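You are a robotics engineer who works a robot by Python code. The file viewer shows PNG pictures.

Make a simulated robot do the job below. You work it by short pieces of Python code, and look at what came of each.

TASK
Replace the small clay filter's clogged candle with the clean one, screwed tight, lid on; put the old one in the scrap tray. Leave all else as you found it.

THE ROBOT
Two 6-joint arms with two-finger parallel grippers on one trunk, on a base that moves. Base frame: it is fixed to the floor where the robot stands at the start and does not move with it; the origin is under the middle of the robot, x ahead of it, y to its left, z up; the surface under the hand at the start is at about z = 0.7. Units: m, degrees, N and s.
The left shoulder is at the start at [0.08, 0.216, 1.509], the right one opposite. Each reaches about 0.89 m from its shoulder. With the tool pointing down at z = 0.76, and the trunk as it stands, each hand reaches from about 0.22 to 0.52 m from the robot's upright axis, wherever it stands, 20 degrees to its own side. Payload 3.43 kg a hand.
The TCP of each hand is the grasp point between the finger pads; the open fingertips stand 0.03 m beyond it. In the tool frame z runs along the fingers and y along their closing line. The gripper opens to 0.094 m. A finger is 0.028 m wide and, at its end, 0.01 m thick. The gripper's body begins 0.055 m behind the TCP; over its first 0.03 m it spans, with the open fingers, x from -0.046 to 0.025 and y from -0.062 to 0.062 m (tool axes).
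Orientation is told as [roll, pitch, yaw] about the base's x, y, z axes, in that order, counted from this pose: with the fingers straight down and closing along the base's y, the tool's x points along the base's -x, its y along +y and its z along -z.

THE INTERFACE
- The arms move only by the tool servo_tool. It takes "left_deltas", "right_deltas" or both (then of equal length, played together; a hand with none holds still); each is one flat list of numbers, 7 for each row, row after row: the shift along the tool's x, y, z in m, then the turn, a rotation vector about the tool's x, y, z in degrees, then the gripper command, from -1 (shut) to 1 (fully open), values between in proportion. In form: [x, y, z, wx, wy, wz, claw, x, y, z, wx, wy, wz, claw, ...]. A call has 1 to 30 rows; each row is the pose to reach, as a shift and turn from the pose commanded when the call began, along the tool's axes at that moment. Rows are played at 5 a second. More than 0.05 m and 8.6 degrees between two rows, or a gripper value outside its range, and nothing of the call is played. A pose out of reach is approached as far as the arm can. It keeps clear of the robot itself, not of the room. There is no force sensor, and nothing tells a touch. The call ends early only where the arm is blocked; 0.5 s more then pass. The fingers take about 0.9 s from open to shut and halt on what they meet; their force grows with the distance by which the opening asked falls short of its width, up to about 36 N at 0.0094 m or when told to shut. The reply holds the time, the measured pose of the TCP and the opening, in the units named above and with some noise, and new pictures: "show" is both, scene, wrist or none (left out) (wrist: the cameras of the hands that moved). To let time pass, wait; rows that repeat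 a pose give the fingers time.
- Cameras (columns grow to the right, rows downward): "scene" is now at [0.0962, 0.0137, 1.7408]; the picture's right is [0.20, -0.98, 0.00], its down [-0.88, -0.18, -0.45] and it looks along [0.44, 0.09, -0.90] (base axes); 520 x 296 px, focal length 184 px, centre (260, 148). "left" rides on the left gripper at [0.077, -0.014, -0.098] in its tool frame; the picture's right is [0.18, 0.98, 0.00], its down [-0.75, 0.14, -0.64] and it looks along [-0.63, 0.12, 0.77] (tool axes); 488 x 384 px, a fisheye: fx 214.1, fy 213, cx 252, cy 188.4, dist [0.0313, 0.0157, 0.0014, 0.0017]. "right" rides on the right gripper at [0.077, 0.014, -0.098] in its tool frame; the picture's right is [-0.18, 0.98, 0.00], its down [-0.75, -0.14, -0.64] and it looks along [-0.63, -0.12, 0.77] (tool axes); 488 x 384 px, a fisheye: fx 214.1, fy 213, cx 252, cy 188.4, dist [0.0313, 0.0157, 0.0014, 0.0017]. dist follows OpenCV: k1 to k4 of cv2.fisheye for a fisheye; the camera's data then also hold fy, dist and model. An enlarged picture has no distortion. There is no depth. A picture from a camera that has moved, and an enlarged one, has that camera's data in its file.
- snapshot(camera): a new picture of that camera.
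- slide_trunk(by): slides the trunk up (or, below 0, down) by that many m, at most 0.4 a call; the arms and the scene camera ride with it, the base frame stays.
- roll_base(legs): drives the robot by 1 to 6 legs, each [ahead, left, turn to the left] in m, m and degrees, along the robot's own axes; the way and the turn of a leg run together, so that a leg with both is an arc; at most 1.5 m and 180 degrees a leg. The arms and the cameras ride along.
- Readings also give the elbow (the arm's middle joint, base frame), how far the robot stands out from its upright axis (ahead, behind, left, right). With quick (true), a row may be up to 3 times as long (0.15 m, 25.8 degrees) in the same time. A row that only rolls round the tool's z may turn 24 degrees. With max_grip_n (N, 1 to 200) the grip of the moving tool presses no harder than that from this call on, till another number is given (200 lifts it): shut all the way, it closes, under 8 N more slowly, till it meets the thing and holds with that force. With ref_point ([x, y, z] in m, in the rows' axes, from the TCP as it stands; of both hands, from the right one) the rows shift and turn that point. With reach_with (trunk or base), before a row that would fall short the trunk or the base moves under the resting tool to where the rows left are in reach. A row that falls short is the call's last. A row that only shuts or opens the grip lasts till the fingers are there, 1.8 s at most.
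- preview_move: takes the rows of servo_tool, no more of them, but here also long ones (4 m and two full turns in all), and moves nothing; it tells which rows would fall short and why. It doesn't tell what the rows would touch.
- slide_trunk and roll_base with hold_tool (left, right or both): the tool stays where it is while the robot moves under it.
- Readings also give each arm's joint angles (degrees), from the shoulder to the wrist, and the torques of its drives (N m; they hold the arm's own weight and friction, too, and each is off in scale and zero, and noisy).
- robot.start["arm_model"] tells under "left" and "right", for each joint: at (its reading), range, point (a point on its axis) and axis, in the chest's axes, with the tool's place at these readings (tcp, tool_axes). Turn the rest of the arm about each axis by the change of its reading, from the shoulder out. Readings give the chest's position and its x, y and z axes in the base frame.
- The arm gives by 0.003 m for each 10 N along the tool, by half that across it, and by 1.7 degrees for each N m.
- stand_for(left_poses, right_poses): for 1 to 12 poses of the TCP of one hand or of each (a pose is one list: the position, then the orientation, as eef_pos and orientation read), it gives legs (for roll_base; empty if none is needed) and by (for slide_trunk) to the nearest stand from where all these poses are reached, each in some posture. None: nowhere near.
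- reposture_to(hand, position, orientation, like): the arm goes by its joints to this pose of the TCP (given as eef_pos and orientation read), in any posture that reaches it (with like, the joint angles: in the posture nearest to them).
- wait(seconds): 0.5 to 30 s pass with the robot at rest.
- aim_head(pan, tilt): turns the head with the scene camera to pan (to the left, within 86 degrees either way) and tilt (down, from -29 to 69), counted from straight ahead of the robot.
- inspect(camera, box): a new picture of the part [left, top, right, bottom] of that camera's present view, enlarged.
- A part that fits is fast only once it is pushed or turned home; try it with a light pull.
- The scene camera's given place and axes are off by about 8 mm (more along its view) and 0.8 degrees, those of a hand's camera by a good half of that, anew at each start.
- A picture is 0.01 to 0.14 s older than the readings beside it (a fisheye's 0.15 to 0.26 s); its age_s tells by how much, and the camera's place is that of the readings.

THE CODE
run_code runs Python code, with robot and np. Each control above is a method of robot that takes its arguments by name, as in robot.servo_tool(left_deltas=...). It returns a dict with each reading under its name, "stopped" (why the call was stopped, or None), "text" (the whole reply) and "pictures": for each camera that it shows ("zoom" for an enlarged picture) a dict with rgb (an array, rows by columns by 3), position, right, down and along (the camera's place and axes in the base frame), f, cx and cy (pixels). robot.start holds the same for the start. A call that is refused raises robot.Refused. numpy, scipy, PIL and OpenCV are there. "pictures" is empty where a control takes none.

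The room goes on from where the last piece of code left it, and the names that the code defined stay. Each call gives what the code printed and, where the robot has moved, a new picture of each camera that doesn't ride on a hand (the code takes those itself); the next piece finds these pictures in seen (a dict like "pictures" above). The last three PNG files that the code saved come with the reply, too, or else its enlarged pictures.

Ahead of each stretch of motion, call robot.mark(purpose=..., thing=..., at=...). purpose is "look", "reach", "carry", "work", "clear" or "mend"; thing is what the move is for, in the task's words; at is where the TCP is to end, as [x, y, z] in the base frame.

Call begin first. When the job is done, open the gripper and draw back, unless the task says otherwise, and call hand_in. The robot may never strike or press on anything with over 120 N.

Request:
begin()

```text
The code runs in /workdir/runs/start0.
time_s: 0.0
left_eef_pos: [0.5933, 0.2339, 1.0507]
left_orientation: [0.0, 0.1, -0.1]
left_width: 0.0939
left_joint angles: [2.0, 27.2, 0.0, 79.0, 0.0, -106.2, -2.0]
left_joint torques: [0.11, 12.08, -1.03, 5.27, 0.09, -0.06, -0.01]
left_elbow: [0.2779, 0.2246, 1.2043]
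right_eef_pos: [0.4893, -0.1852, 1.0507]
right_orientation: [0.1, -0.1, 0.0]
right_width: 0.0937
right_joint angles: [-4.2, 11.1, 0.0, 103.1, 0.0, -114.2, 4.2]
right_joint torques: [0.57, 12.92, 0.02, 7.79, 0.13, -0.07, -0.19]
right_elbow: [0.1857, -0.2048, 1.1598]
trunk travel left (down, up): [-0.84, 0.0]
robot x, y, heading: [0.0016, 0.0013, -0.1]
stands out: [0.64, 0.332, 0.305, 0.304]
chest position: [0.0005, -0.0, 1.5084]
chest axes: [[1.0, 0.0, -0.0003], [0.0, 1.0, 0.0], [0.0003, 0.0, 1.0]]
head pan, tilt: [11.8, 63.5]
at 0 s; pictures: scene
```

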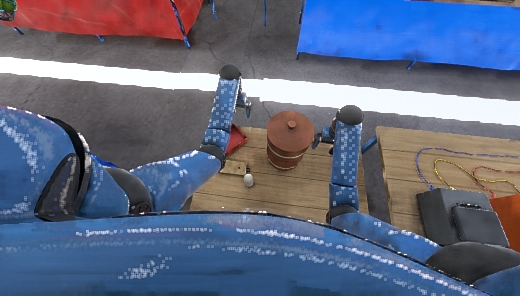

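```python
from PIL import Image
import json
print({k:(v if k not in('pictures','text') else None) for k,v in robot.start.items()})
def save(p,name,scale=1):
    im=Image.fromarray(p['rgb'])
    if scale!=1: im=im.resize((int(im.width*scale),int(im.height*scale)),Image.LANCZOS)
    im.save(name)
r=robot.inspect(camera='scene',box=[190,90,370,225]); z0=r['pictures']['zoom']; save(z0,'z0.png')
print({k:v for k,v in z0.items() if k!='rgb'}, z0['rgb'].shape)
l0=robot.snapshot(camera='left')['pictures']['left']; save(l0,'l0.png',2)
r0=robot.snapshot(camera='right')['pictures']['right']; save(r0,'r0.png',2)
print({k:v for k,v in l0.items() if k!='rgb'})
```

```text
{'stopped': None, 'text': None, 'time_s': 0.0, 'left_eef_pos': [0.5933, 0.2339, 1.0507], 'left_orientation': [0.0, 0.1, -0.1], 'left_width': 0.0939, 'left_joint angles': [2.0, 27.2, 0.0, 79.0, 0.0, -106.2, -2.0], 'left_joint torques': [0.11, 12.08, -1.03, 5.27, 0.09, -0.06, -0.01], 'left_elbow': [0.2779, 0.2246, 1.2043], 'right_eef_pos': [0.4893, -0.1852, 1.0507], 'right_orientation': [0.1, -0.1, 0.0], 'right_width': 0.0937, 'right_joint angles': [-4.2, 11.1, 0.0, 103.1, 0.0, -114.2, 4.2], 'right_joint torques': [0.57, 12.92, 0.02, 7.79, 0.13, -0.07, -0.19], 'right_elbow': [0.1857, -0.2048, 1.1598], 'trunk travel left (down, up)': [-0.84, 0.0], 'robot x, y, heading': [0.0016, 0.0013, -0.1], 'stands out': [0.64, 0.332, 0.305, 0.304], 'chest position': [0.0005, -0.0, 1.5084], 'chest axes': [[1.0, 0.0, -0.0003], [0.0, 1.0, 0.0], [0.0003, 0.0, 1.0]], 'head pan, tilt': [11.8, 63.5], 'pictures': None, 'arm_model': {'left': {'at': [2.01, 27.21, 0.0, 78.99, 0.0, -106.2, -2.01], 'range': [[-107.0, 107.0], [-66.0, 124.0], [0.0, 0.0], [2.0, 147.0], [-164.0, 164.0], [-115.0, 115.0], [-172.0, 172.0]], 'point': [[0.0796, 0.2156,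 0.1021], [0.0796, 0.2156, 0.0002], [0.1293, 0.2174, -0.0965], [0.2782, 0.2226, -0.3051], [0.386, 0.2264, -0.3123], [0.5933, 0.2337, -0.252], [0.5933, 0.2337, -0.322]], 'axis': [[-0.0003, 0.0, 1.0], [0.0351, -0.9994, 0.0], [0.0, 0.0, 0.0], [0.0351, -0.9994, 0.0], [-0.9596, -0.0337, -0.2792], [0.0351, -0.9994, 0.0], [-0.0002, -0.0001, 1.0]], 'slides': [False, False, False, False, False, False, False], 'tcp': [0.5933, 0.2337, -0.457], 'tool_axes': [[-1.0, 0.0, -0.0002], [0.0, 1.0, 0.0001], [0.0002, 0.0001, -1.0]]}, 'right': {'at': [-4.22, 11.05, 0.0, 103.12, 0.0, -114.17, 4.21], 'range': [[-107.0, 107.0], [-66.0, 124.0], [0.0, 0.0], [2.0, 147.0], [-164.0, 164.0], [-115.0, 115.0], [-172.0, 172.0]], 'point': [[0.0796, -0.2156, 0.1021], [0.0796, -0.2156, 0.0002], [0.1004, -0.2141, -0.1065], [0.1852, -0.2079, -0.3484], [0.2928, -0.1999, -0.3405], [0.4892, -0.1854, -0.252], [0.4893, -0.1854, -0.322]], 'axis': [[0.0003, 0.0, -1.0], [0.0735, -0.9973, 0.0], [0.0, 0.0, 0.0], [0.0735, -0.9973, 0.0], [0.9098, 0.0671, 0.4097], [0.0735, -0.9973, 0.0001], [0.0003, 0.0, -1.0]], 'slides': [False, False, False, False, False, False, False], 'tcp': [0.4893, -0.1854, -0.457], 'tool_axes': [[-1.0, 0.0, -0.0003], [0.0, 1.0, 0.0], [0.0003, 0.0, -1.0]]}}}
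{'position': array([0.0962, 0.0137, 1.7408]), 'right': array([ 0.2039, -0.979 ,  0.    ]), 'down': array([-0.8764, -0.1825, -0.4457]), 'along': array([ 0.4363,  0.0909, -0.8952]), 'f': 402.7, 'cx': 216.1, 'cy': 127.2, 'age_s': 0.036} (296, 520, 3)
{'position': array([0.5176, 0.2186, 1.1498]), 'right': array([-0.1841,  0.9829,  0.0015]), 'down': array([0.7547, 0.1403, 0.6409]), 'along': array([ 0.6297,  0.1191, -0.7676]), 'f': 214.1, 'cx': 252.0, 'cy': 188.4, 'fy': 213.0, 'dist': array([0.0313, 0.0157, 0.0014, 0.0017]), 'model': 'fisheye', 'age_s': 0.226}
at 0 s; pictures: z0.png, l0.png, r0.png
```

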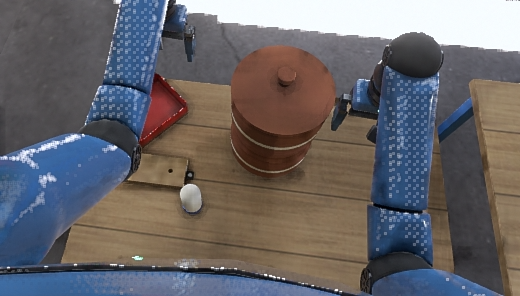

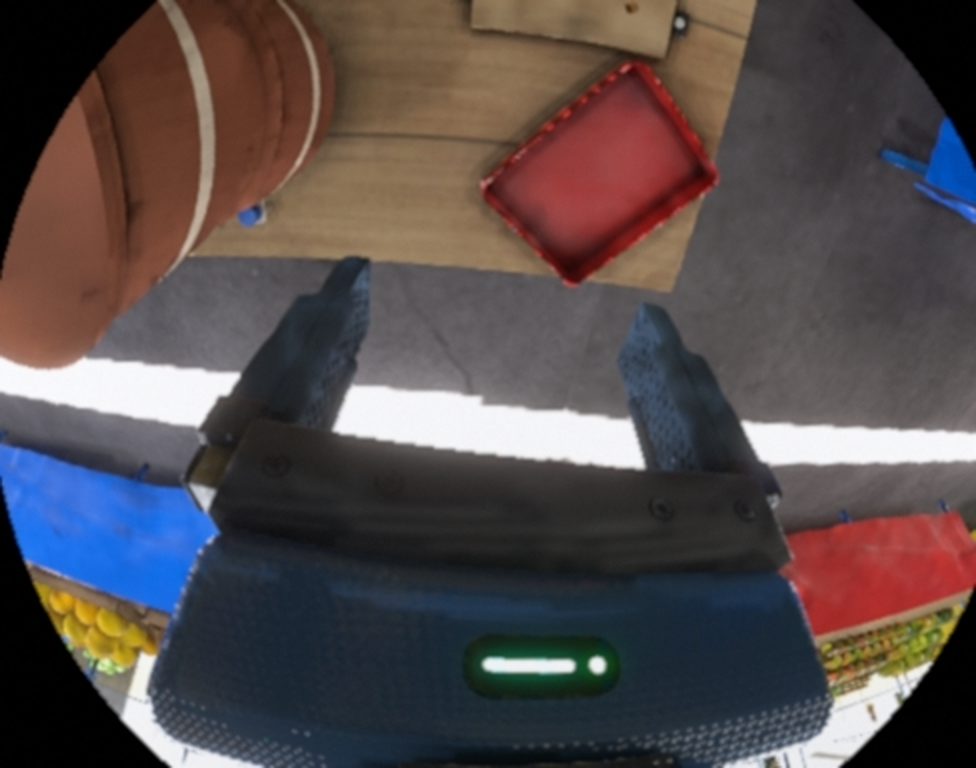

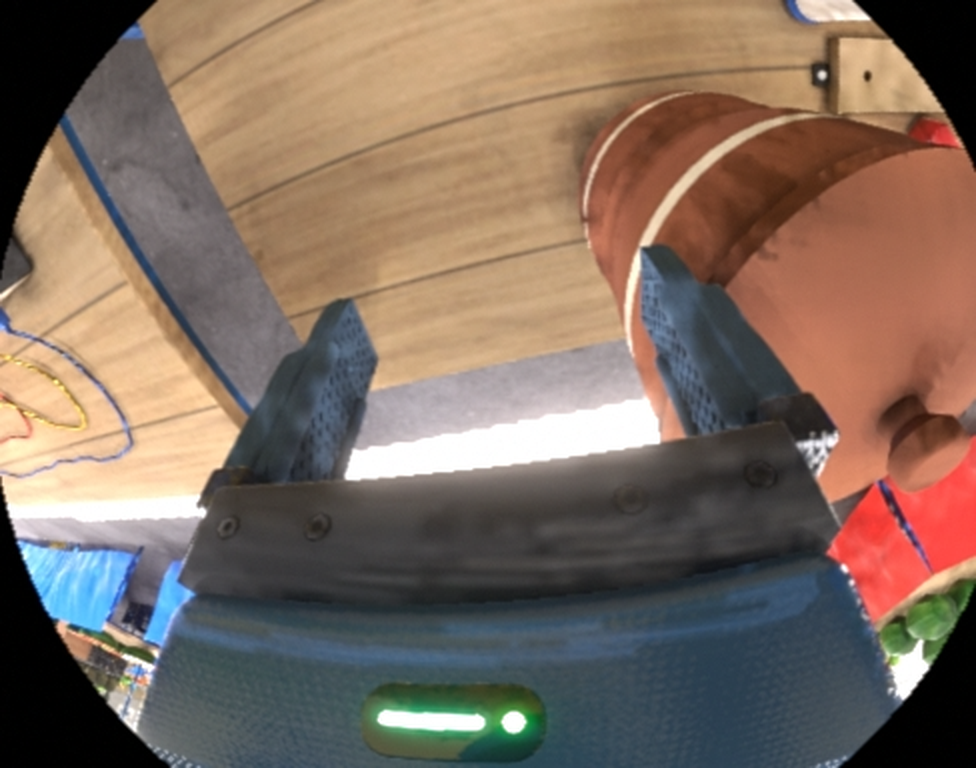

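```python
r=robot.inspect(camera='scene',box=[205,145,275,200]); z1=r['pictures']['zoom']; save(z1,'z1.png',2)
r=robot.inspect(camera='scene',box=[250,100,330,180]); z2=r['pictures']['zoom']; save(z2,'z2.png',2)
r=robot.inspect(camera='scene',box=[150,90,450,260]); z3=r['pictures']['zoom']; save(z3,'z3.png',2)
for z in (z1,z2,z3): print({k:v for k,v in z.items() if k!='rgb'}, z['rgb'].shape)
```

```text
{'position': array([0.0962, 0.0137, 1.7408]), 'right': array([ 0.2039, -0.979 ,  0.    ]), 'down': array([-0.8764, -0.1825, -0.4457]), 'along': array([ 0.4363,  0.0909, -0.8952]), 'f': 988.4, 'cx': 367.6, 'cy': 16.1, 'age_s': 0.036} (296, 520, 3)
{'position': array([0.0962, 0.0137, 1.7408]), 'right': array([ 0.2039, -0.979 ,  0.    ]), 'down': array([-0.8764, -0.1825, -0.4457]), 'along': array([ 0.4363,  0.0909, -0.8952]), 'f': 679.6, 'cx': 149.0, 'cy': 177.6, 'age_s': 0.036} (296, 520, 3)
{'position': array([0.0962, 0.0137, 1.7408]), 'right': array([ 0.2039, -0.979 ,  0.    ]), 'down': array([-0.8764, -0.1825, -0.4457]), 'along': array([ 0.4363,  0.0909, -0.8952]), 'f': 318.3, 'cx': 190.7, 'cy': 101.2, 'age_s': 0.036} (296, 520, 3)
at 0 s; pictures: z1.png, z2.png, z3.png
```

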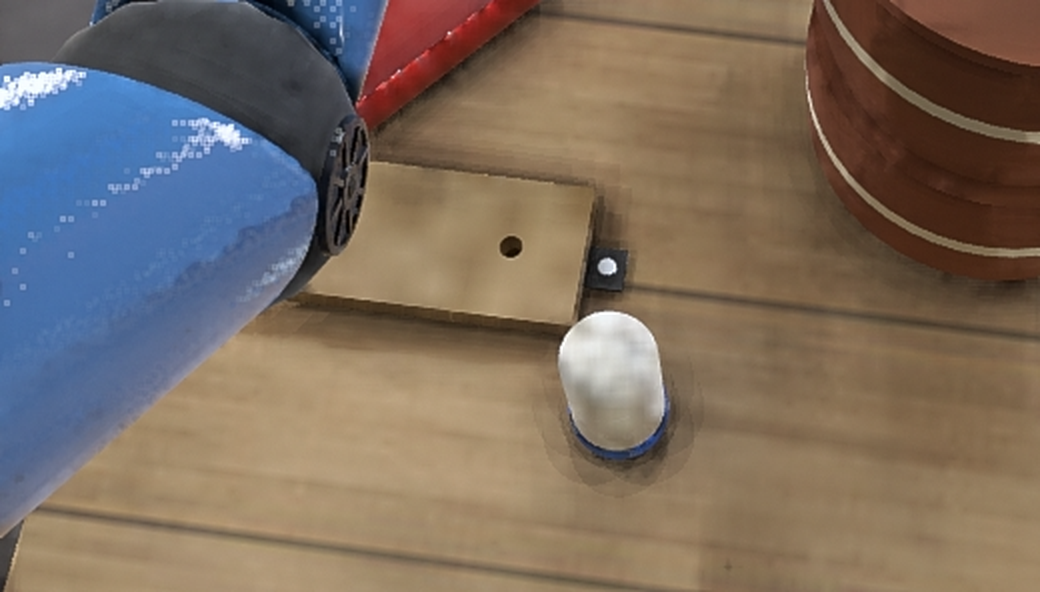

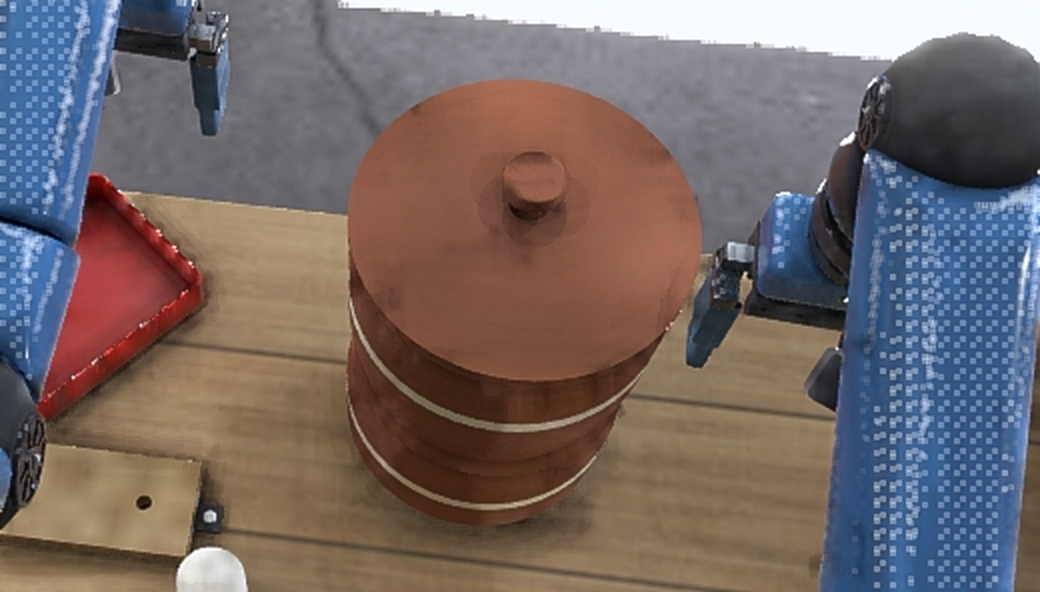

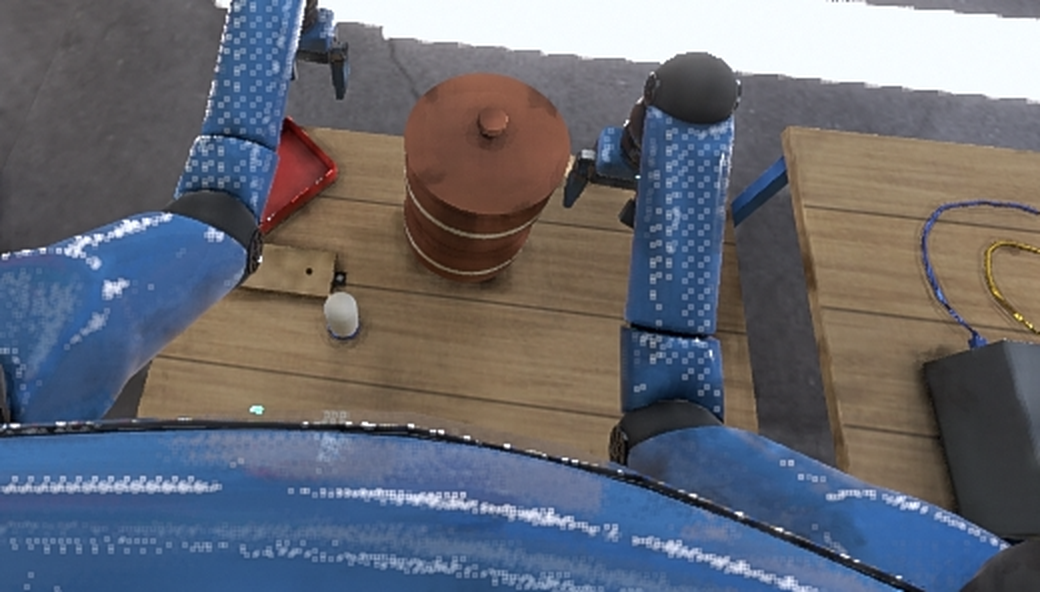

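```python
import cv2
from scipy.spatial.transform import Rotation as Rot
from scipy.optimize import least_squares
np.set_printoptions(precision=4,suppress=True)
def ray(p,u,v):
    if p.get('model')=='fisheye':
        K=np.array([[p['f'],0,p['cx']],[0,p['fy'],p['cy']],[0,0,1.]])
        xd=(u-p['cx'])/p['f']; yd=(v-p['cy'])/p['fy']; td=np.hypot(xd,yd); k=p['dist']; t=td
        for _ in range(30):
            f=t*(1+k[0]*t**2+k[1]*t**4+k[2]*t**6+k[3]*t**8)-td
            df=1+3*k[0]*t**2+5*k[1]*t**4+7*k[2]*t**6+9*k[3]*t**8
            t-=f/df
        s=np.sin(t)/max(td,1e-9); c=np.array([xd*s,yd*s,np.cos(t)])
    else:
        c=np.array([(u-p['cx'])/p['f'],(v-p['cy'])/p['f'],1.])
    d=c[0]*np.array(p['right'])+c[1]*np.array(p['down'])+c[2]*np.array(p['along'])
    return np.array(p['position'],float),d/np.linalg.norm(d)
def proj(p,X):
    X=np.atleast_2d(X)-np.array(p['position'])
    c=np.stack([X@p['right'],X@p['down'],X@p['along']],1)
    if p.get('model')=='fisheye':
        rr=np.hypot(c[:,0],c[:,1]); t=np.arctan2(rr,c[:,2]); k=p['dist']
        td=t*(1+k[0]*t**2+k[1]*t**4+k[2]*t**6+k[3]*t**8)
        return np.stack([p['cx']+p['f']*td*c[:,0]/rr,p['cy']+p['fy']*td*c[:,1]/rr],1)
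    return np.stack([p['cx']+p['f']*c[:,0]/c[:,2],p['cy']+p['f']*c[:,1]/c[:,2]],1)
def onz(p,u,v,z):
    o,d=ray(p,u,v); return o+d*(z-o[2])/d[2]
def tri(*obs):
    A=np.zeros((3,3));b=np.zeros(3);R=[]
    for p,u,v in obs:
        o,d=ray(p,u,v);M=np.eye(3)-np.outer(d,d);A+=M;b+=M@o;R.append((o,M))
    X=np.linalg.solve(A,b); return X,[round(float(np.linalg.norm(M@(X-o))),4) for o,M in R]
print('knob top',tri((z2,534/2,176/2),(r0,932/2,452/2)))
print('hole R',tri((z1,511/2,246/2),(r0,867/2,76/2)))
print('bolt R',tri((z1,607/2,266/2),(r0,821/2,74/2)))
print('tray corner',tri((z2,200/2,275/2),(l0,482/2,185/2)))
print('tray corner far',tri((z2,97/2,175/2),(l0,572/2,283/2)))
for n,(u,v) in dict(a=(482,185),b=(572,283),c=(718,177),d=(640,62),holeL=(631,7),boltL=(680,22),tabcorner=(672,291),tabfar=(370,262),tap=(250,214)).items(): print(n,onz(l0,u/2,v/2,0.7),onz(l0,u/2,v/2,0.72))
print('candle base',onz(z1,620/2,412/2,0.7))
for n,(u,v) in dict(nl=(140,415),tl=(300,128),r1=(755,430),r2=(735,225)).items(): print(n,onz(z3,u/2,v/2,0.7))
a=robot.inspect(camera='right',box=[370,0,488,90])['pictures']['zoom']; save(a,'a.png',2)
b=robot.inspect(camera='left',box=[200,0,390,150])['pictures']['zoom']; save(b,'b.png',2)
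c=robot.inspect(camera='scene',box=[232,165,267,195])['pictures']['zoom']; save(c,'c.png',2)
```

```text
knob top (array([ 0.5485, -0.026 ,  1.0825]), [0.0087, 0.0087])
hole R (array([0.4306, 0.2056, 0.7369]), [0.0045, 0.0045])
bolt R (array([0.4334, 0.1536, 0.7256]), [0.0051, 0.0051])
tray corner (array([0.62  , 0.2119, 0.7704]), [0.0074, 0.0074])
tray corner far (array([0.6827, 0.3095, 0.8011]), [0.0037, 0.0037])
a [0.6337 0.2177 0.7   ] [0.6285 0.2178 0.72  ]
b [0.7297 0.3405 0.7   ] [0.7202 0.3351 0.72  ]
c [0.5621 0.4661 0.7   ] [0.5601 0.4551 0.72  ]
d [0.473 0.344 0.7  ] [0.4749 0.3385 0.72  ]
holeL [0.423  0.3216 0.7   ] [0.4272 0.317  0.72  ]
boltL [0.4213 0.3717 0.7   ] [0.4256 0.3649 0.72  ]
tabcorner [0.7124 0.4667 0.7   ] [0.7037 0.4557 0.72  ]
tabfar [0.7429 0.1026 0.7   ] [0.7329 0.1078 0.72  ]
tap [ 0.696  -0.0494  0.7   ] [ 0.688  -0.0374  0.72  ]
candle base [0.3679 0.1335 0.7   ]
nl [0.1623 0.4136 0.7   ]
tl [0.7291 0.3068 0.7   ]
r1 [ 0.3357 -0.528   0.7   ]
r2 [ 0.6885 -0.5111  0.7   ]
at 0 s; pictures: a.png, b.png, c.png
```

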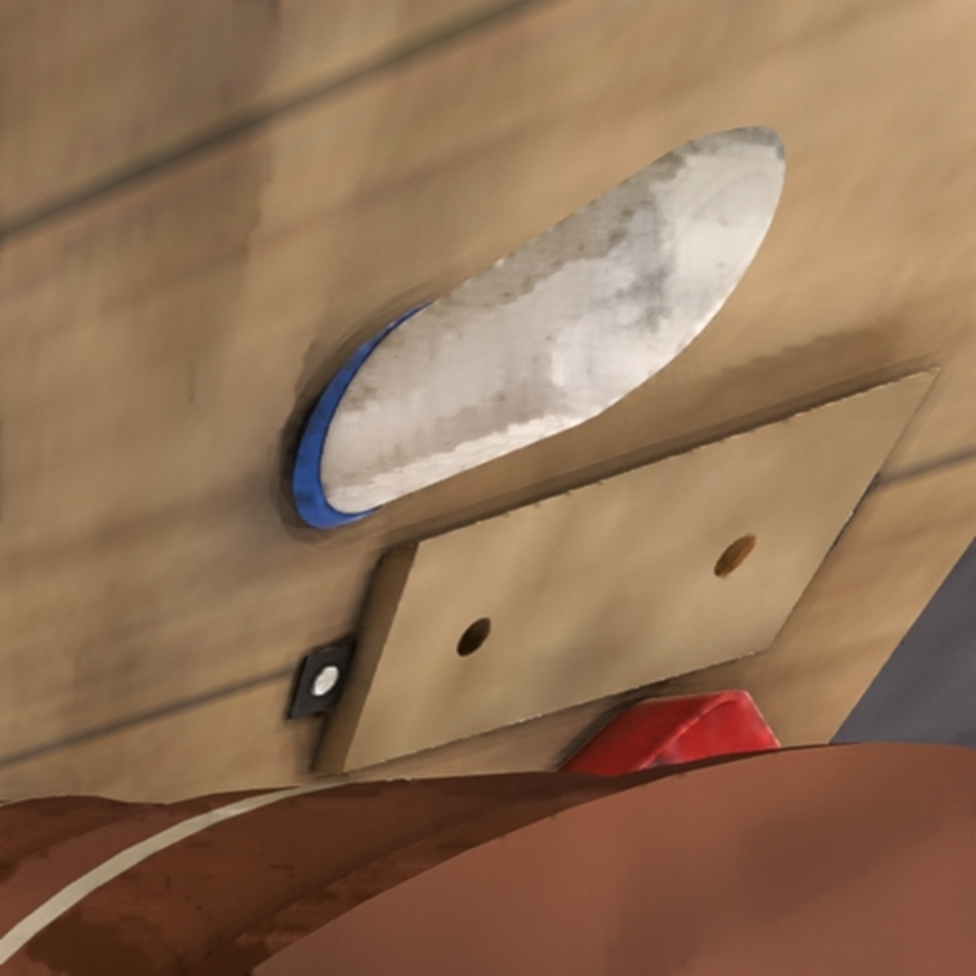

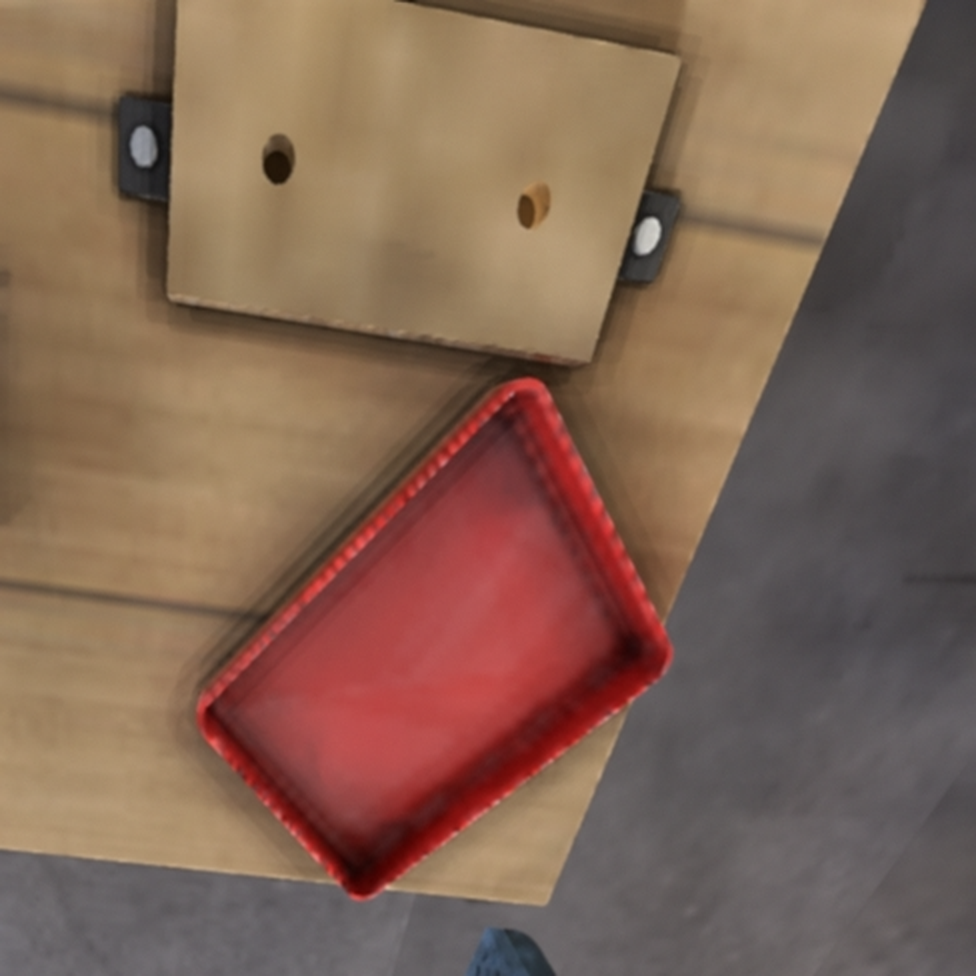

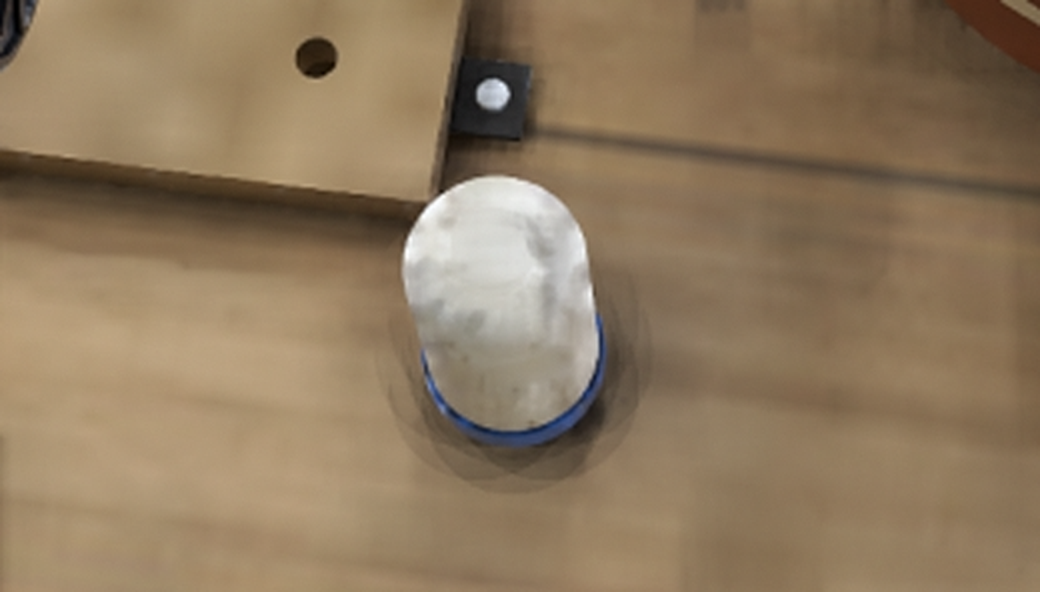

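```python
for z in (a,b,c): print({k:v for k,v in z.items() if k!='rgb'}, z['rgb'].shape)
H=lambda p,u,v:(p,u/2,v/2)
print('holeR ab',tri(H(a,474,636),H(b,278,158)),'bc',tri(H(c,316,57),H(b,278,158)),'ac',tri(H(c,316,57),H(a,474,636)))
print('holeL ab',tri(H(a,735,555),H(b,534,205)))
print('boltR ab',tri(H(a,325,680),H(b,144,146)),'bc',tri(H(c,493,94),H(b,144,146)),'ac',tri(H(c,493,94),H(a,325,680)))
print('corner nl',tri(H(a,938,369),H(b,681,56)))
print('corner fl',tri(H(a,768,650),H(b,592,360)))
print('corner fr',tri(H(a,343,772),H(b,168,296)))
print('corner nr',tri(H(a,417,543),H(c,432,196)))
d=robot.inspect(camera='right',box=[270,20,488,260])['pictures']['zoom']; save(d,'d.png',2)
e=robot.inspect(camera='left',box=[0,0,190,200])['pictures']['zoom']; save(e,'e.png',2)
f=robot.inspect(camera='left',box=[100,0,240,60])['pictures']['zoom']; save(f,'f.png',2)
```

```text
{'position': array([ 0.414 , -0.1707,  1.1489]), 'right': array([ 0.1848,  0.9828, -0.0005]), 'down': array([ 0.7539, -0.1414,  0.6416]), 'along': array([ 0.6305, -0.1189, -0.7671]), 'f': 305.5, 'cx': -167.3, 'cy': 654.9, 'age_s': 0.198} (488, 488, 3)
{'position': array([0.5176, 0.2186, 1.1498]), 'right': array([-0.1841,  0.9829,  0.0015]), 'down': array([0.7547, 0.1403, 0.6409]), 'along': array([ 0.6297,  0.1191, -0.7676]), 'f': 369.9, 'cx': 119.7, 'cy': 530.5, 'age_s': 0.226} (488, 488, 3)
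{'position': array([0.0962, 0.0137, 1.7408]), 'right': array([ 0.2039, -0.979 ,  0.    ]), 'down': array([-0.8764, -0.1825, -0.4457]), 'along': array([ 0.4363,  0.0909, -0.8952]), 'f': 1812.1, 'cx': 363.6, 'cy': -167.7, 'age_s': 0.036} (296, 520, 3)
holeR ab (array([0.4301, 0.2192, 0.7173]), [0.0035, 0.0035]) bc (array([0.437 , 0.214 , 0.7263]), [0.0046, 0.0046]) ac (array([0.4302, 0.2054, 0.7376]), [0.0046, 0.0046])
holeL ab (array([0.4234, 0.3195, 0.7167]), [0.0033, 0.0033])
boltR ab (array([0.4339, 0.1675, 0.703 ]), [0.0036, 0.0036]) bc (array([0.441 , 0.1627, 0.7098]), [0.0054, 0.0054]) ac (array([0.4334, 0.1534, 0.727 ]), [0.0044, 0.0044])
corner nl (array([0.3809, 0.356 , 0.7164]), [0.0029, 0.0029])
corner fl (array([0.4606, 0.3626, 0.7169]), [0.0025, 0.0025])
corner fr (array([0.4735, 0.183 , 0.7173]), [0.004, 0.004])
corner nr (array([0.3949, 0.1611, 0.7413]), [0.0046, 0.0046])
at 0 s; pictures: d.png, e.png, f.png
```

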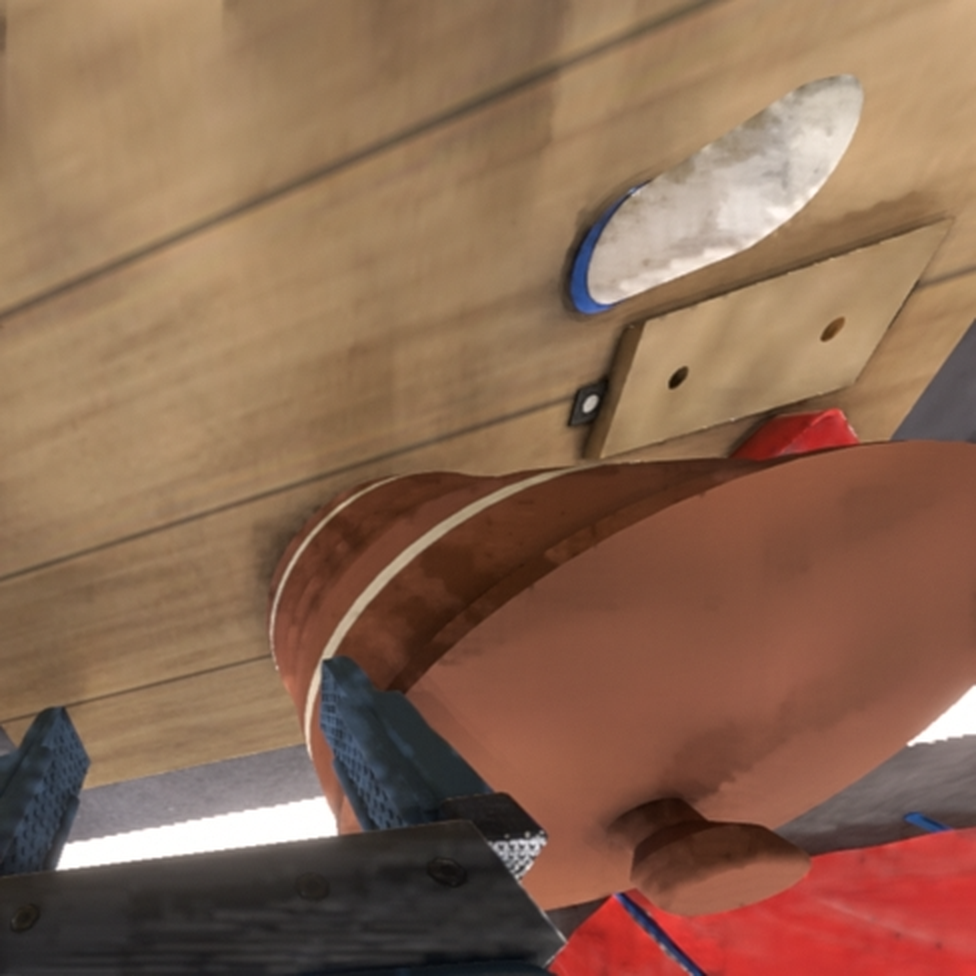

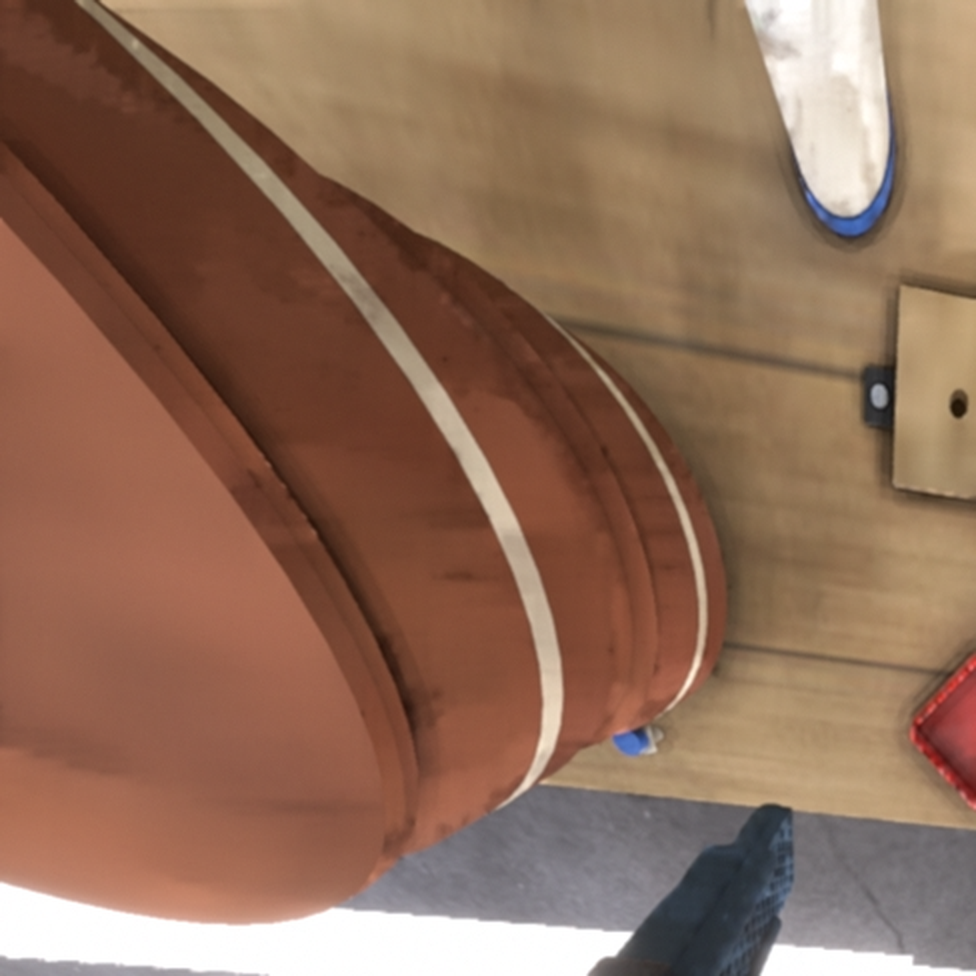

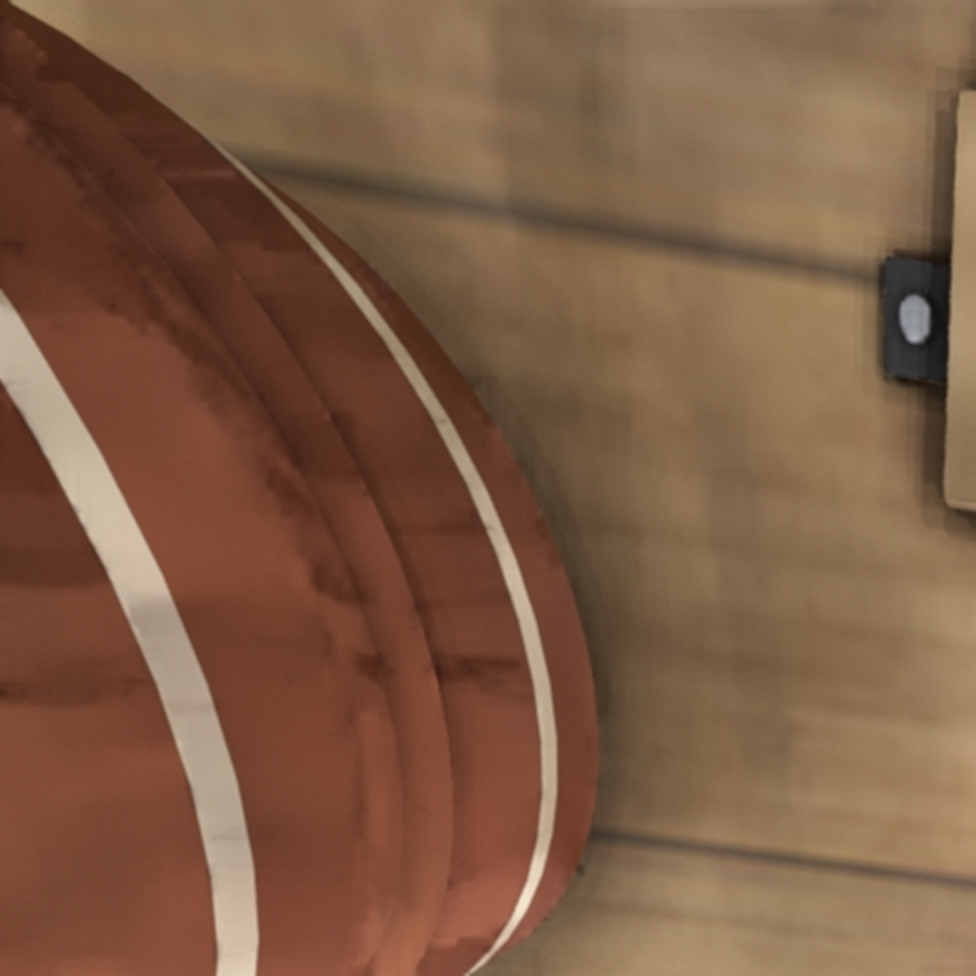

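```python
g=robot.inspect(camera='scene',box=[262,106,318,162])['pictures']['zoom']; save(g,'g.png',3)
h=robot.inspect(camera='right',box=[420,170,488,270])['pictures']['zoom']; save(h,'h.png',2)
i_=robot.inspect(camera='left',box=[0,20,90,200])['pictures']['zoom']; save(i_,'i.png',2)
for z in (g,h,i_): print({k:v for k,v in z.items() if k in('f','cx','cy')}, z['rgb'].shape)
```

```text
{'f': 970.8, 'cx': 101.4, 'cy': 222.0} (296, 520, 3)
{'f': 562.9, 'cx': -543.1, 'cy': 102.6} (488, 488, 3)
{'f': 218.2, 'cx': 467.8, 'cy': 467.8} (488, 488, 3)
at 0 s; pictures: g.png, h.png, i.png
```

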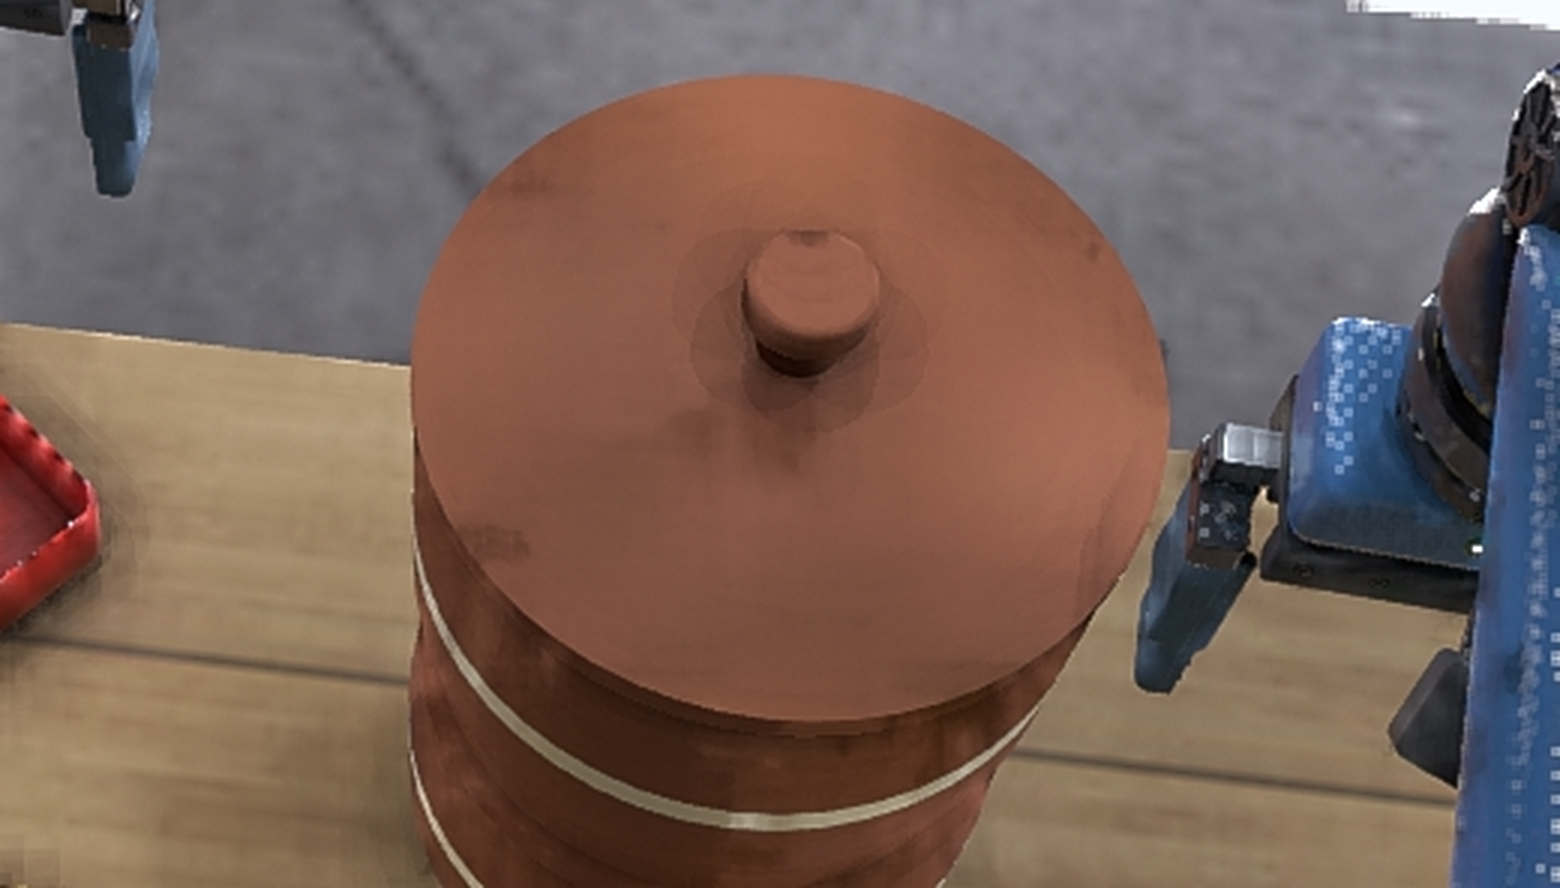

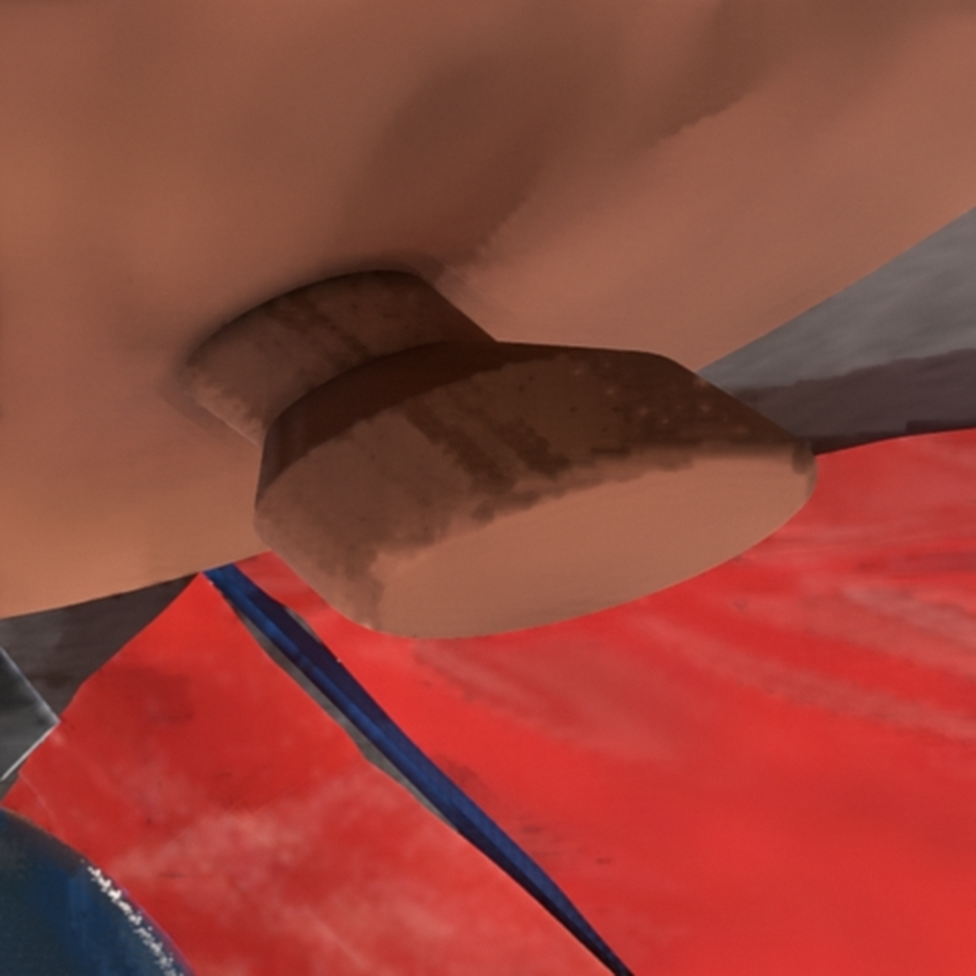

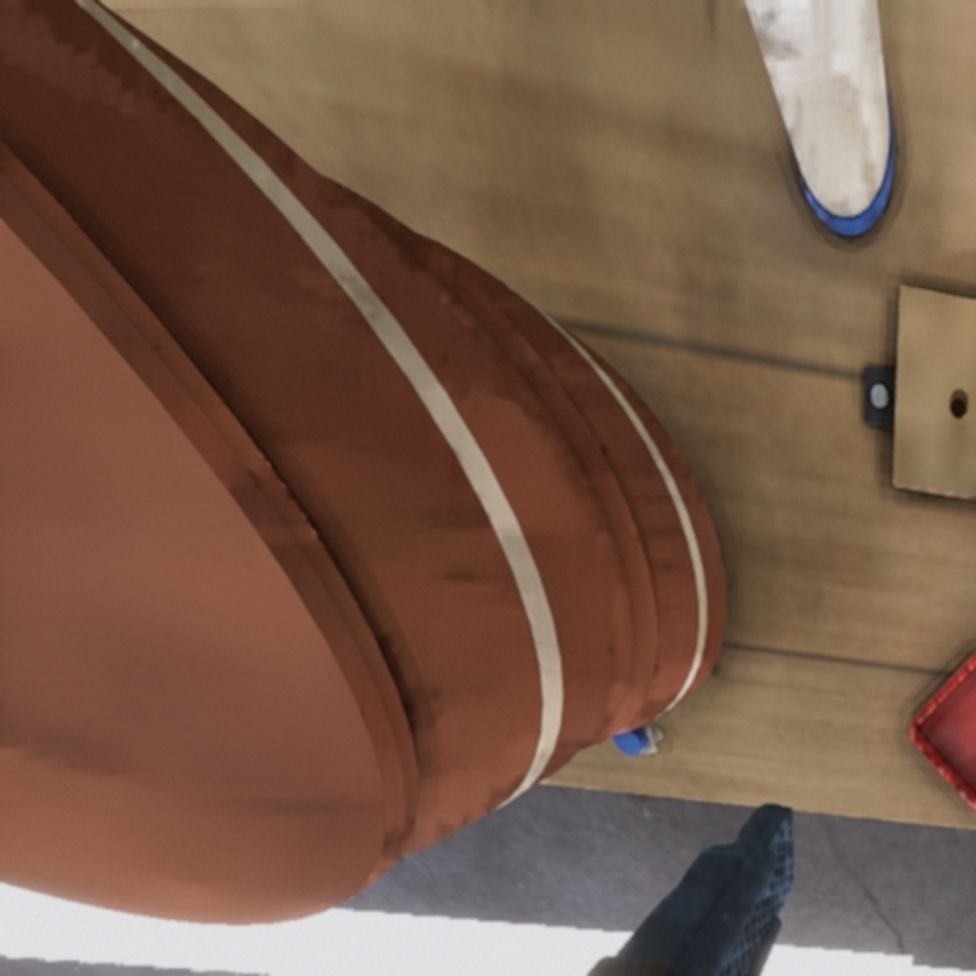

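```python
def corr(p,c6):
    R=np.stack([p['right'],p['down'],p['along']],1).astype(float)
    U,_,Vt=np.linalg.svd(R); R=U@Vt
    R2=R@Rot.from_rotvec(c6[3:]).as_matrix()
    q=dict(p); q['position']=np.array(p['position'])+R@c6[:3]; q['right'],q['down'],q['along']=R2.T
    return q
PT=[];CI=[]  # (cam,pic,name,u,v)
def pt(cam,p,s,**kw):
    for n,(u,v) in kw.items(): PT.append((cam,p,n,u/s,v/s))
def ci(cam,p,s,n,pts):
    for u,v in pts: CI.append((cam,p,n,u/s,v/s))
pt('right',a,2,holeR=(474,636),holeL=(735,555),boltR=(325,680),nl=(938,369),fl=(768,650),fr=(343,772),nr=(417,543))
pt('left',b,2,holeR=(278,158),holeL=(534,205),boltR=(144,146),nl=(681,56),fl=(592,360),fr=(168,296))
pt('left',e,2,nr=(900,285))
pt('scene',c,2,holeR=(316,57),boltR=(493,94),nr=(432,196))
pt('scene',z1,2,fr=(596,185))
ci('scene',g,3,'lid',[(770,75),(600,108),(480,200),(412,370),(440,490),(520,610),(660,693),(820,720),(980,690),(1120,575),(1169,410),(1140,280),(1040,160),(900,92)])
ci('left',e,2,'lid',[(2,218),(100,322),(200,442),(300,592),(360,712),(385,800)])
ci('right',d,2,'lid',[(420,680),(500,610),(600,545),(700,493),(800,457),(900,441),(970,444)])
ci('scene',g,3,'s1',[(440,630),(500,708),(600,780),(755,822),(900,802),(1000,748)])
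ci('left',e,2,'s1',[(135,46),(262,180),(375,315),(460,440),(515,545),(548,640),(552,720),(530,780)])
ci('right',d,2,'s1',[(312,720),(335,640),(400,563),(470,512),(540,478)])
ci('left',f,2,'s2',[(280,205),(380,325),(440,420),(490,525),(535,650),(549,780),(530,890)])
ci('right',d,2,'s2',[(272,630),(290,565),(330,515),(375,485)])
ci('scene',z2,2,'s2',[(360,432),(400,480),(480,506),(550,492),(590,463)])
ci('right',h,2,'knob',[(380,585),(450,535),(560,492),(700,462),(790,455),(816,480),(760,545),(650,597),(530,630),(430,637),(382,622)])
ci('scene',g,3,'knob',[(748,285),(765,245),(812,229),(860,246),(878,290),(860,325),(812,339),(768,323)])
ci('scene',c,2,'foot',[(440,418),(470,439),(515,448),(565,434),(597,398)])
ci('right',a,2,'foot',[(322,529),(298,514),(292,480),(300,440),(320,400)])
ci('left',e,2,'foot',[(808,205),(826,229),(850,238),(875,226),(890,195)])
def solve(PT,CI,P0,C0,verbose=True,extra=None):
    pn=sorted({x[2] for x in PT}); cn=sorted({x[2] for x in CI}); cams=['scene','left','right']
    x0=np.concatenate([np.zeros(18)]+[P0[n] for n in pn]+[C0[n] for n in cn])
    def un(x):
        K={cm:x[6*i:6*i+6] for i,cm in enumerate(cams)}
        P={n:x[18+3*i:21+3*i] for i,n in enumerate(pn)}; o=18+3*len(pn)
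        C={n:x[o+4*i:o+4*i+4] for i,n in enumerate(cn)}
        return K,P,C
    def res(x):
        K,P,C=un(x); out=[]; cache={}
        def cp(cm,p):
            if id(p) not in cache: cache[id(p)]=corr(p,K[cm])
            return cache[id(p)]
        for cm in cams:
            s=1 if cm=='scene' else .55
            out+=list(K[cm][:3]/(np.array([.005,.005,.008])*s))+list(K[cm][3:]/np.radians(.6*s))
        for cm,p,n,u,v in PT:
            o,d_=ray(cp(cm,p),u,v); w=P[n]-o; out+=list(np.cross(d_,w)/np.linalg.norm(w)/0.002)
        for cm,p,n,u,v in CI:
            o,d_=ray(cp(cm,p),u,v); cc=C[n]; t=(cc[2]-o[2])/d_[2]; X=o+d_*t
            w=X[:2]-cc[:2]; rr=np.linalg.norm(w); nrm=w/rr; tg=np.array([-nrm[1],nrm[0],0]); m=np.cross(tg,d_); m/=np.linalg.norm(m)
            out.append((rr-cc[3])*abs(m[:2]@nrm)/abs(t)/0.003)
        if extra: out+=extra(K,P,C)
        return np.array(out)
    s=least_squares(res,x0,loss='soft_l1',x_scale=0.01); K,P,C=un(s.x)
    if verbose:
        print('rms',np.sqrt(np.mean(s.fun**2)))
        for k in K: print(k,K[k][:3],np.degrees(K[k][3:]))
        for k in P: print(k,P[k])
        for k in C: print(k,C[k])
    return K,P,C
P0={n:np.array([.43,.22,.717]) for n in {x[2] for x in PT}}
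C0=dict(lid=[.55,-.02,1.03,.1],s1=[.55,-.02,.96,.1],s2=[.55,-.02,.8,.1],knob=[.55,-.02,1.08,.017],foot=[.37,.14,.7,.028])
def ex(K,P,C):
    o=[]
    for n in('s1','s2','knob'): o+=list((C[n][:2]-C['lid'][:2])/0.0015)
    for n in('holeL','nl','fl','fr','nr'): o.append((P[n][2]-P['holeR'][2])/0.0005)
    return o
K,P,C=solve(PT,CI,P0,C0,extra=ex)
```

```text
rms 0.4202291112205185
scene [-0.0021  0.0008  0.0031] [-0.4923 -0.4973  0.0927]
left [ 0.0006 -0.0001 -0.0047] [ 0.1035 -0.0876  0.2418]
right [-0.0008  0.0007  0.0044] [-0.049   0.3906  0.0703]
boltR [0.433  0.1675 0.7053]
fl [0.4597 0.3631 0.719 ]
fr [0.4727 0.1828 0.719 ]
holeL [0.4227 0.3198 0.719 ]
holeR [0.4292 0.2194 0.719 ]
nl [0.3802 0.3564 0.719 ]
nr [0.3926 0.1764 0.719 ]
foot [0.3543 0.1418 0.715  0.0274]
knob [ 0.5473 -0.0228  1.0818  0.0165]
lid [ 0.547  -0.0227  1.0323  0.1065]
s1 [ 0.5469 -0.0229  0.9573  0.1036]
s2 [ 0.5468 -0.0234  0.8077  0.1018]
at 0 s; pictures: none, as the robot has not moved
```

```python
AM=robot.start['arm_model']
def fk(hand,q,full=False):
    m=AM[hand]; R=np.eye(3); t=np.zeros(3); pts=[]
    for i in range(7):
        ax=np.array(m['axis'][i]); p=np.array(m['point'][i]); pts.append(R@p+t)
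        if np.linalg.norm(ax)<.5: continue
        Ri=Rot.from_rotvec(ax/np.linalg.norm(ax)*np.radians(q[i]-m['at'][i])).as_matrix()
        t=t+R@(p-Ri@p); R=R@Ri
    T=R@np.array(m['tcp'])+t; A=R@np.array(m['tool_axes']).T
    return (T,A,np.array(pts)) if full else (T,A)
R0=np.diag([-1.,1,-1])
def Rof(o): return Rot.from_euler('xyz',o,degrees=True).as_matrix()@R0
def ori(R): return Rot.from_matrix(R@R0.T).as_euler('xyz',degrees=True)
def ik(hand,pos,o,q0=None,chest=(0,0,1.5084)):
    q0=np.array(q0 if q0 is not None else AM[hand]['at'],float); idx=[0,1,3,4,5,6]; Rt=Rof(o)
    def res(x):
        q=q0.copy(); q[idx]=x; T,A=fk(hand,q)
        return np.concatenate([(T+chest-np.array(pos))*5,Rot.from_matrix(A@Rt.T).as_rotvec()])
    s=least_squares(res,q0[idx]); q=q0.copy(); q[idx]=s.x; return np.round(q,1),round(float(np.linalg.norm(s.fun)),4)
for hand in('left','right'):
  for back in (0,.05,.1,.15):
    print(hand,back,[ (z,ik(hand,[.547+back,-.023,z],[0,0,0])[0][[1,3,5]].tolist()) for z in(.96,1.085,1.13,1.17)])
j=robot.inspect(camera='left',box=[120,0,260,20])['pictures']['zoom']; save(j,'j.png',2)
k=robot.inspect(camera='right',box=[385,0,440,30])['pictures']['zoom']; save(k,'k.png',2)
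```

```text
left 0 [(0.96, [29.0, 59.6, -88.6]), (1.085, [30.2, 80.2, -110.4]), (1.13, [32.4, 84.8, -117.2]), (1.17, [35.0, 88.0, -123.0])]
left 0.05 [(0.96, [40.5, 39.4, -79.9]), (1.085, [38.1, 66.3, -104.5]), (1.13, [39.8, 71.5, -111.3]), (1.17, [42.0, 75.0, -117.0])]
left 0.1 [(0.96, [54.5, 12.5, -64.1]), (1.085, [48.5, 47.1, -95.6]), (1.13, [49.0, 54.1, -103.1]), (1.17, [50.5, 58.5, -109.0])]
left 0.15 [(0.96, [55.5, 12.5, -59.5]), (1.085, [65.7, 12.5, -76.3]), (1.13, [69.4, 12.5, -81.9]), (1.17, [64.2, 30.9, -95.0])]
right 0 [(0.96, [25.1, 65.9, -91.1]), (1.085, [27.1, 85.4, -112.5]), (1.13, [29.5, 89.9, -119.4]), (1.17, [32.3, 93.0, -125.2])]
right 0.05 [(0.96, [35.4, 48.7, -84.1]), (1.085, [34.9, 72.1, -107.0]), (1.13, [36.8, 77.1, -113.8]), (1.17, [39.1, 80.4, -119.5])]
right 0.1 [(0.96, [54.2, 12.5, -65.7]), (1.085, [44.3, 54.9, -99.3]), (1.13, [45.4, 61.0, -106.4]), (1.17, [47.2, 64.9, -112.1])]
right 0.15 [(0.96, [55.2, 12.5, -61.0]), (1.085, [62.1, 19.8, -81.9]), (1.13, [58.1, 36.1, -94.2]), (1.17, [58.3, 42.8, -101.1])]
at 0 s; pictures: j.png, k.png
```

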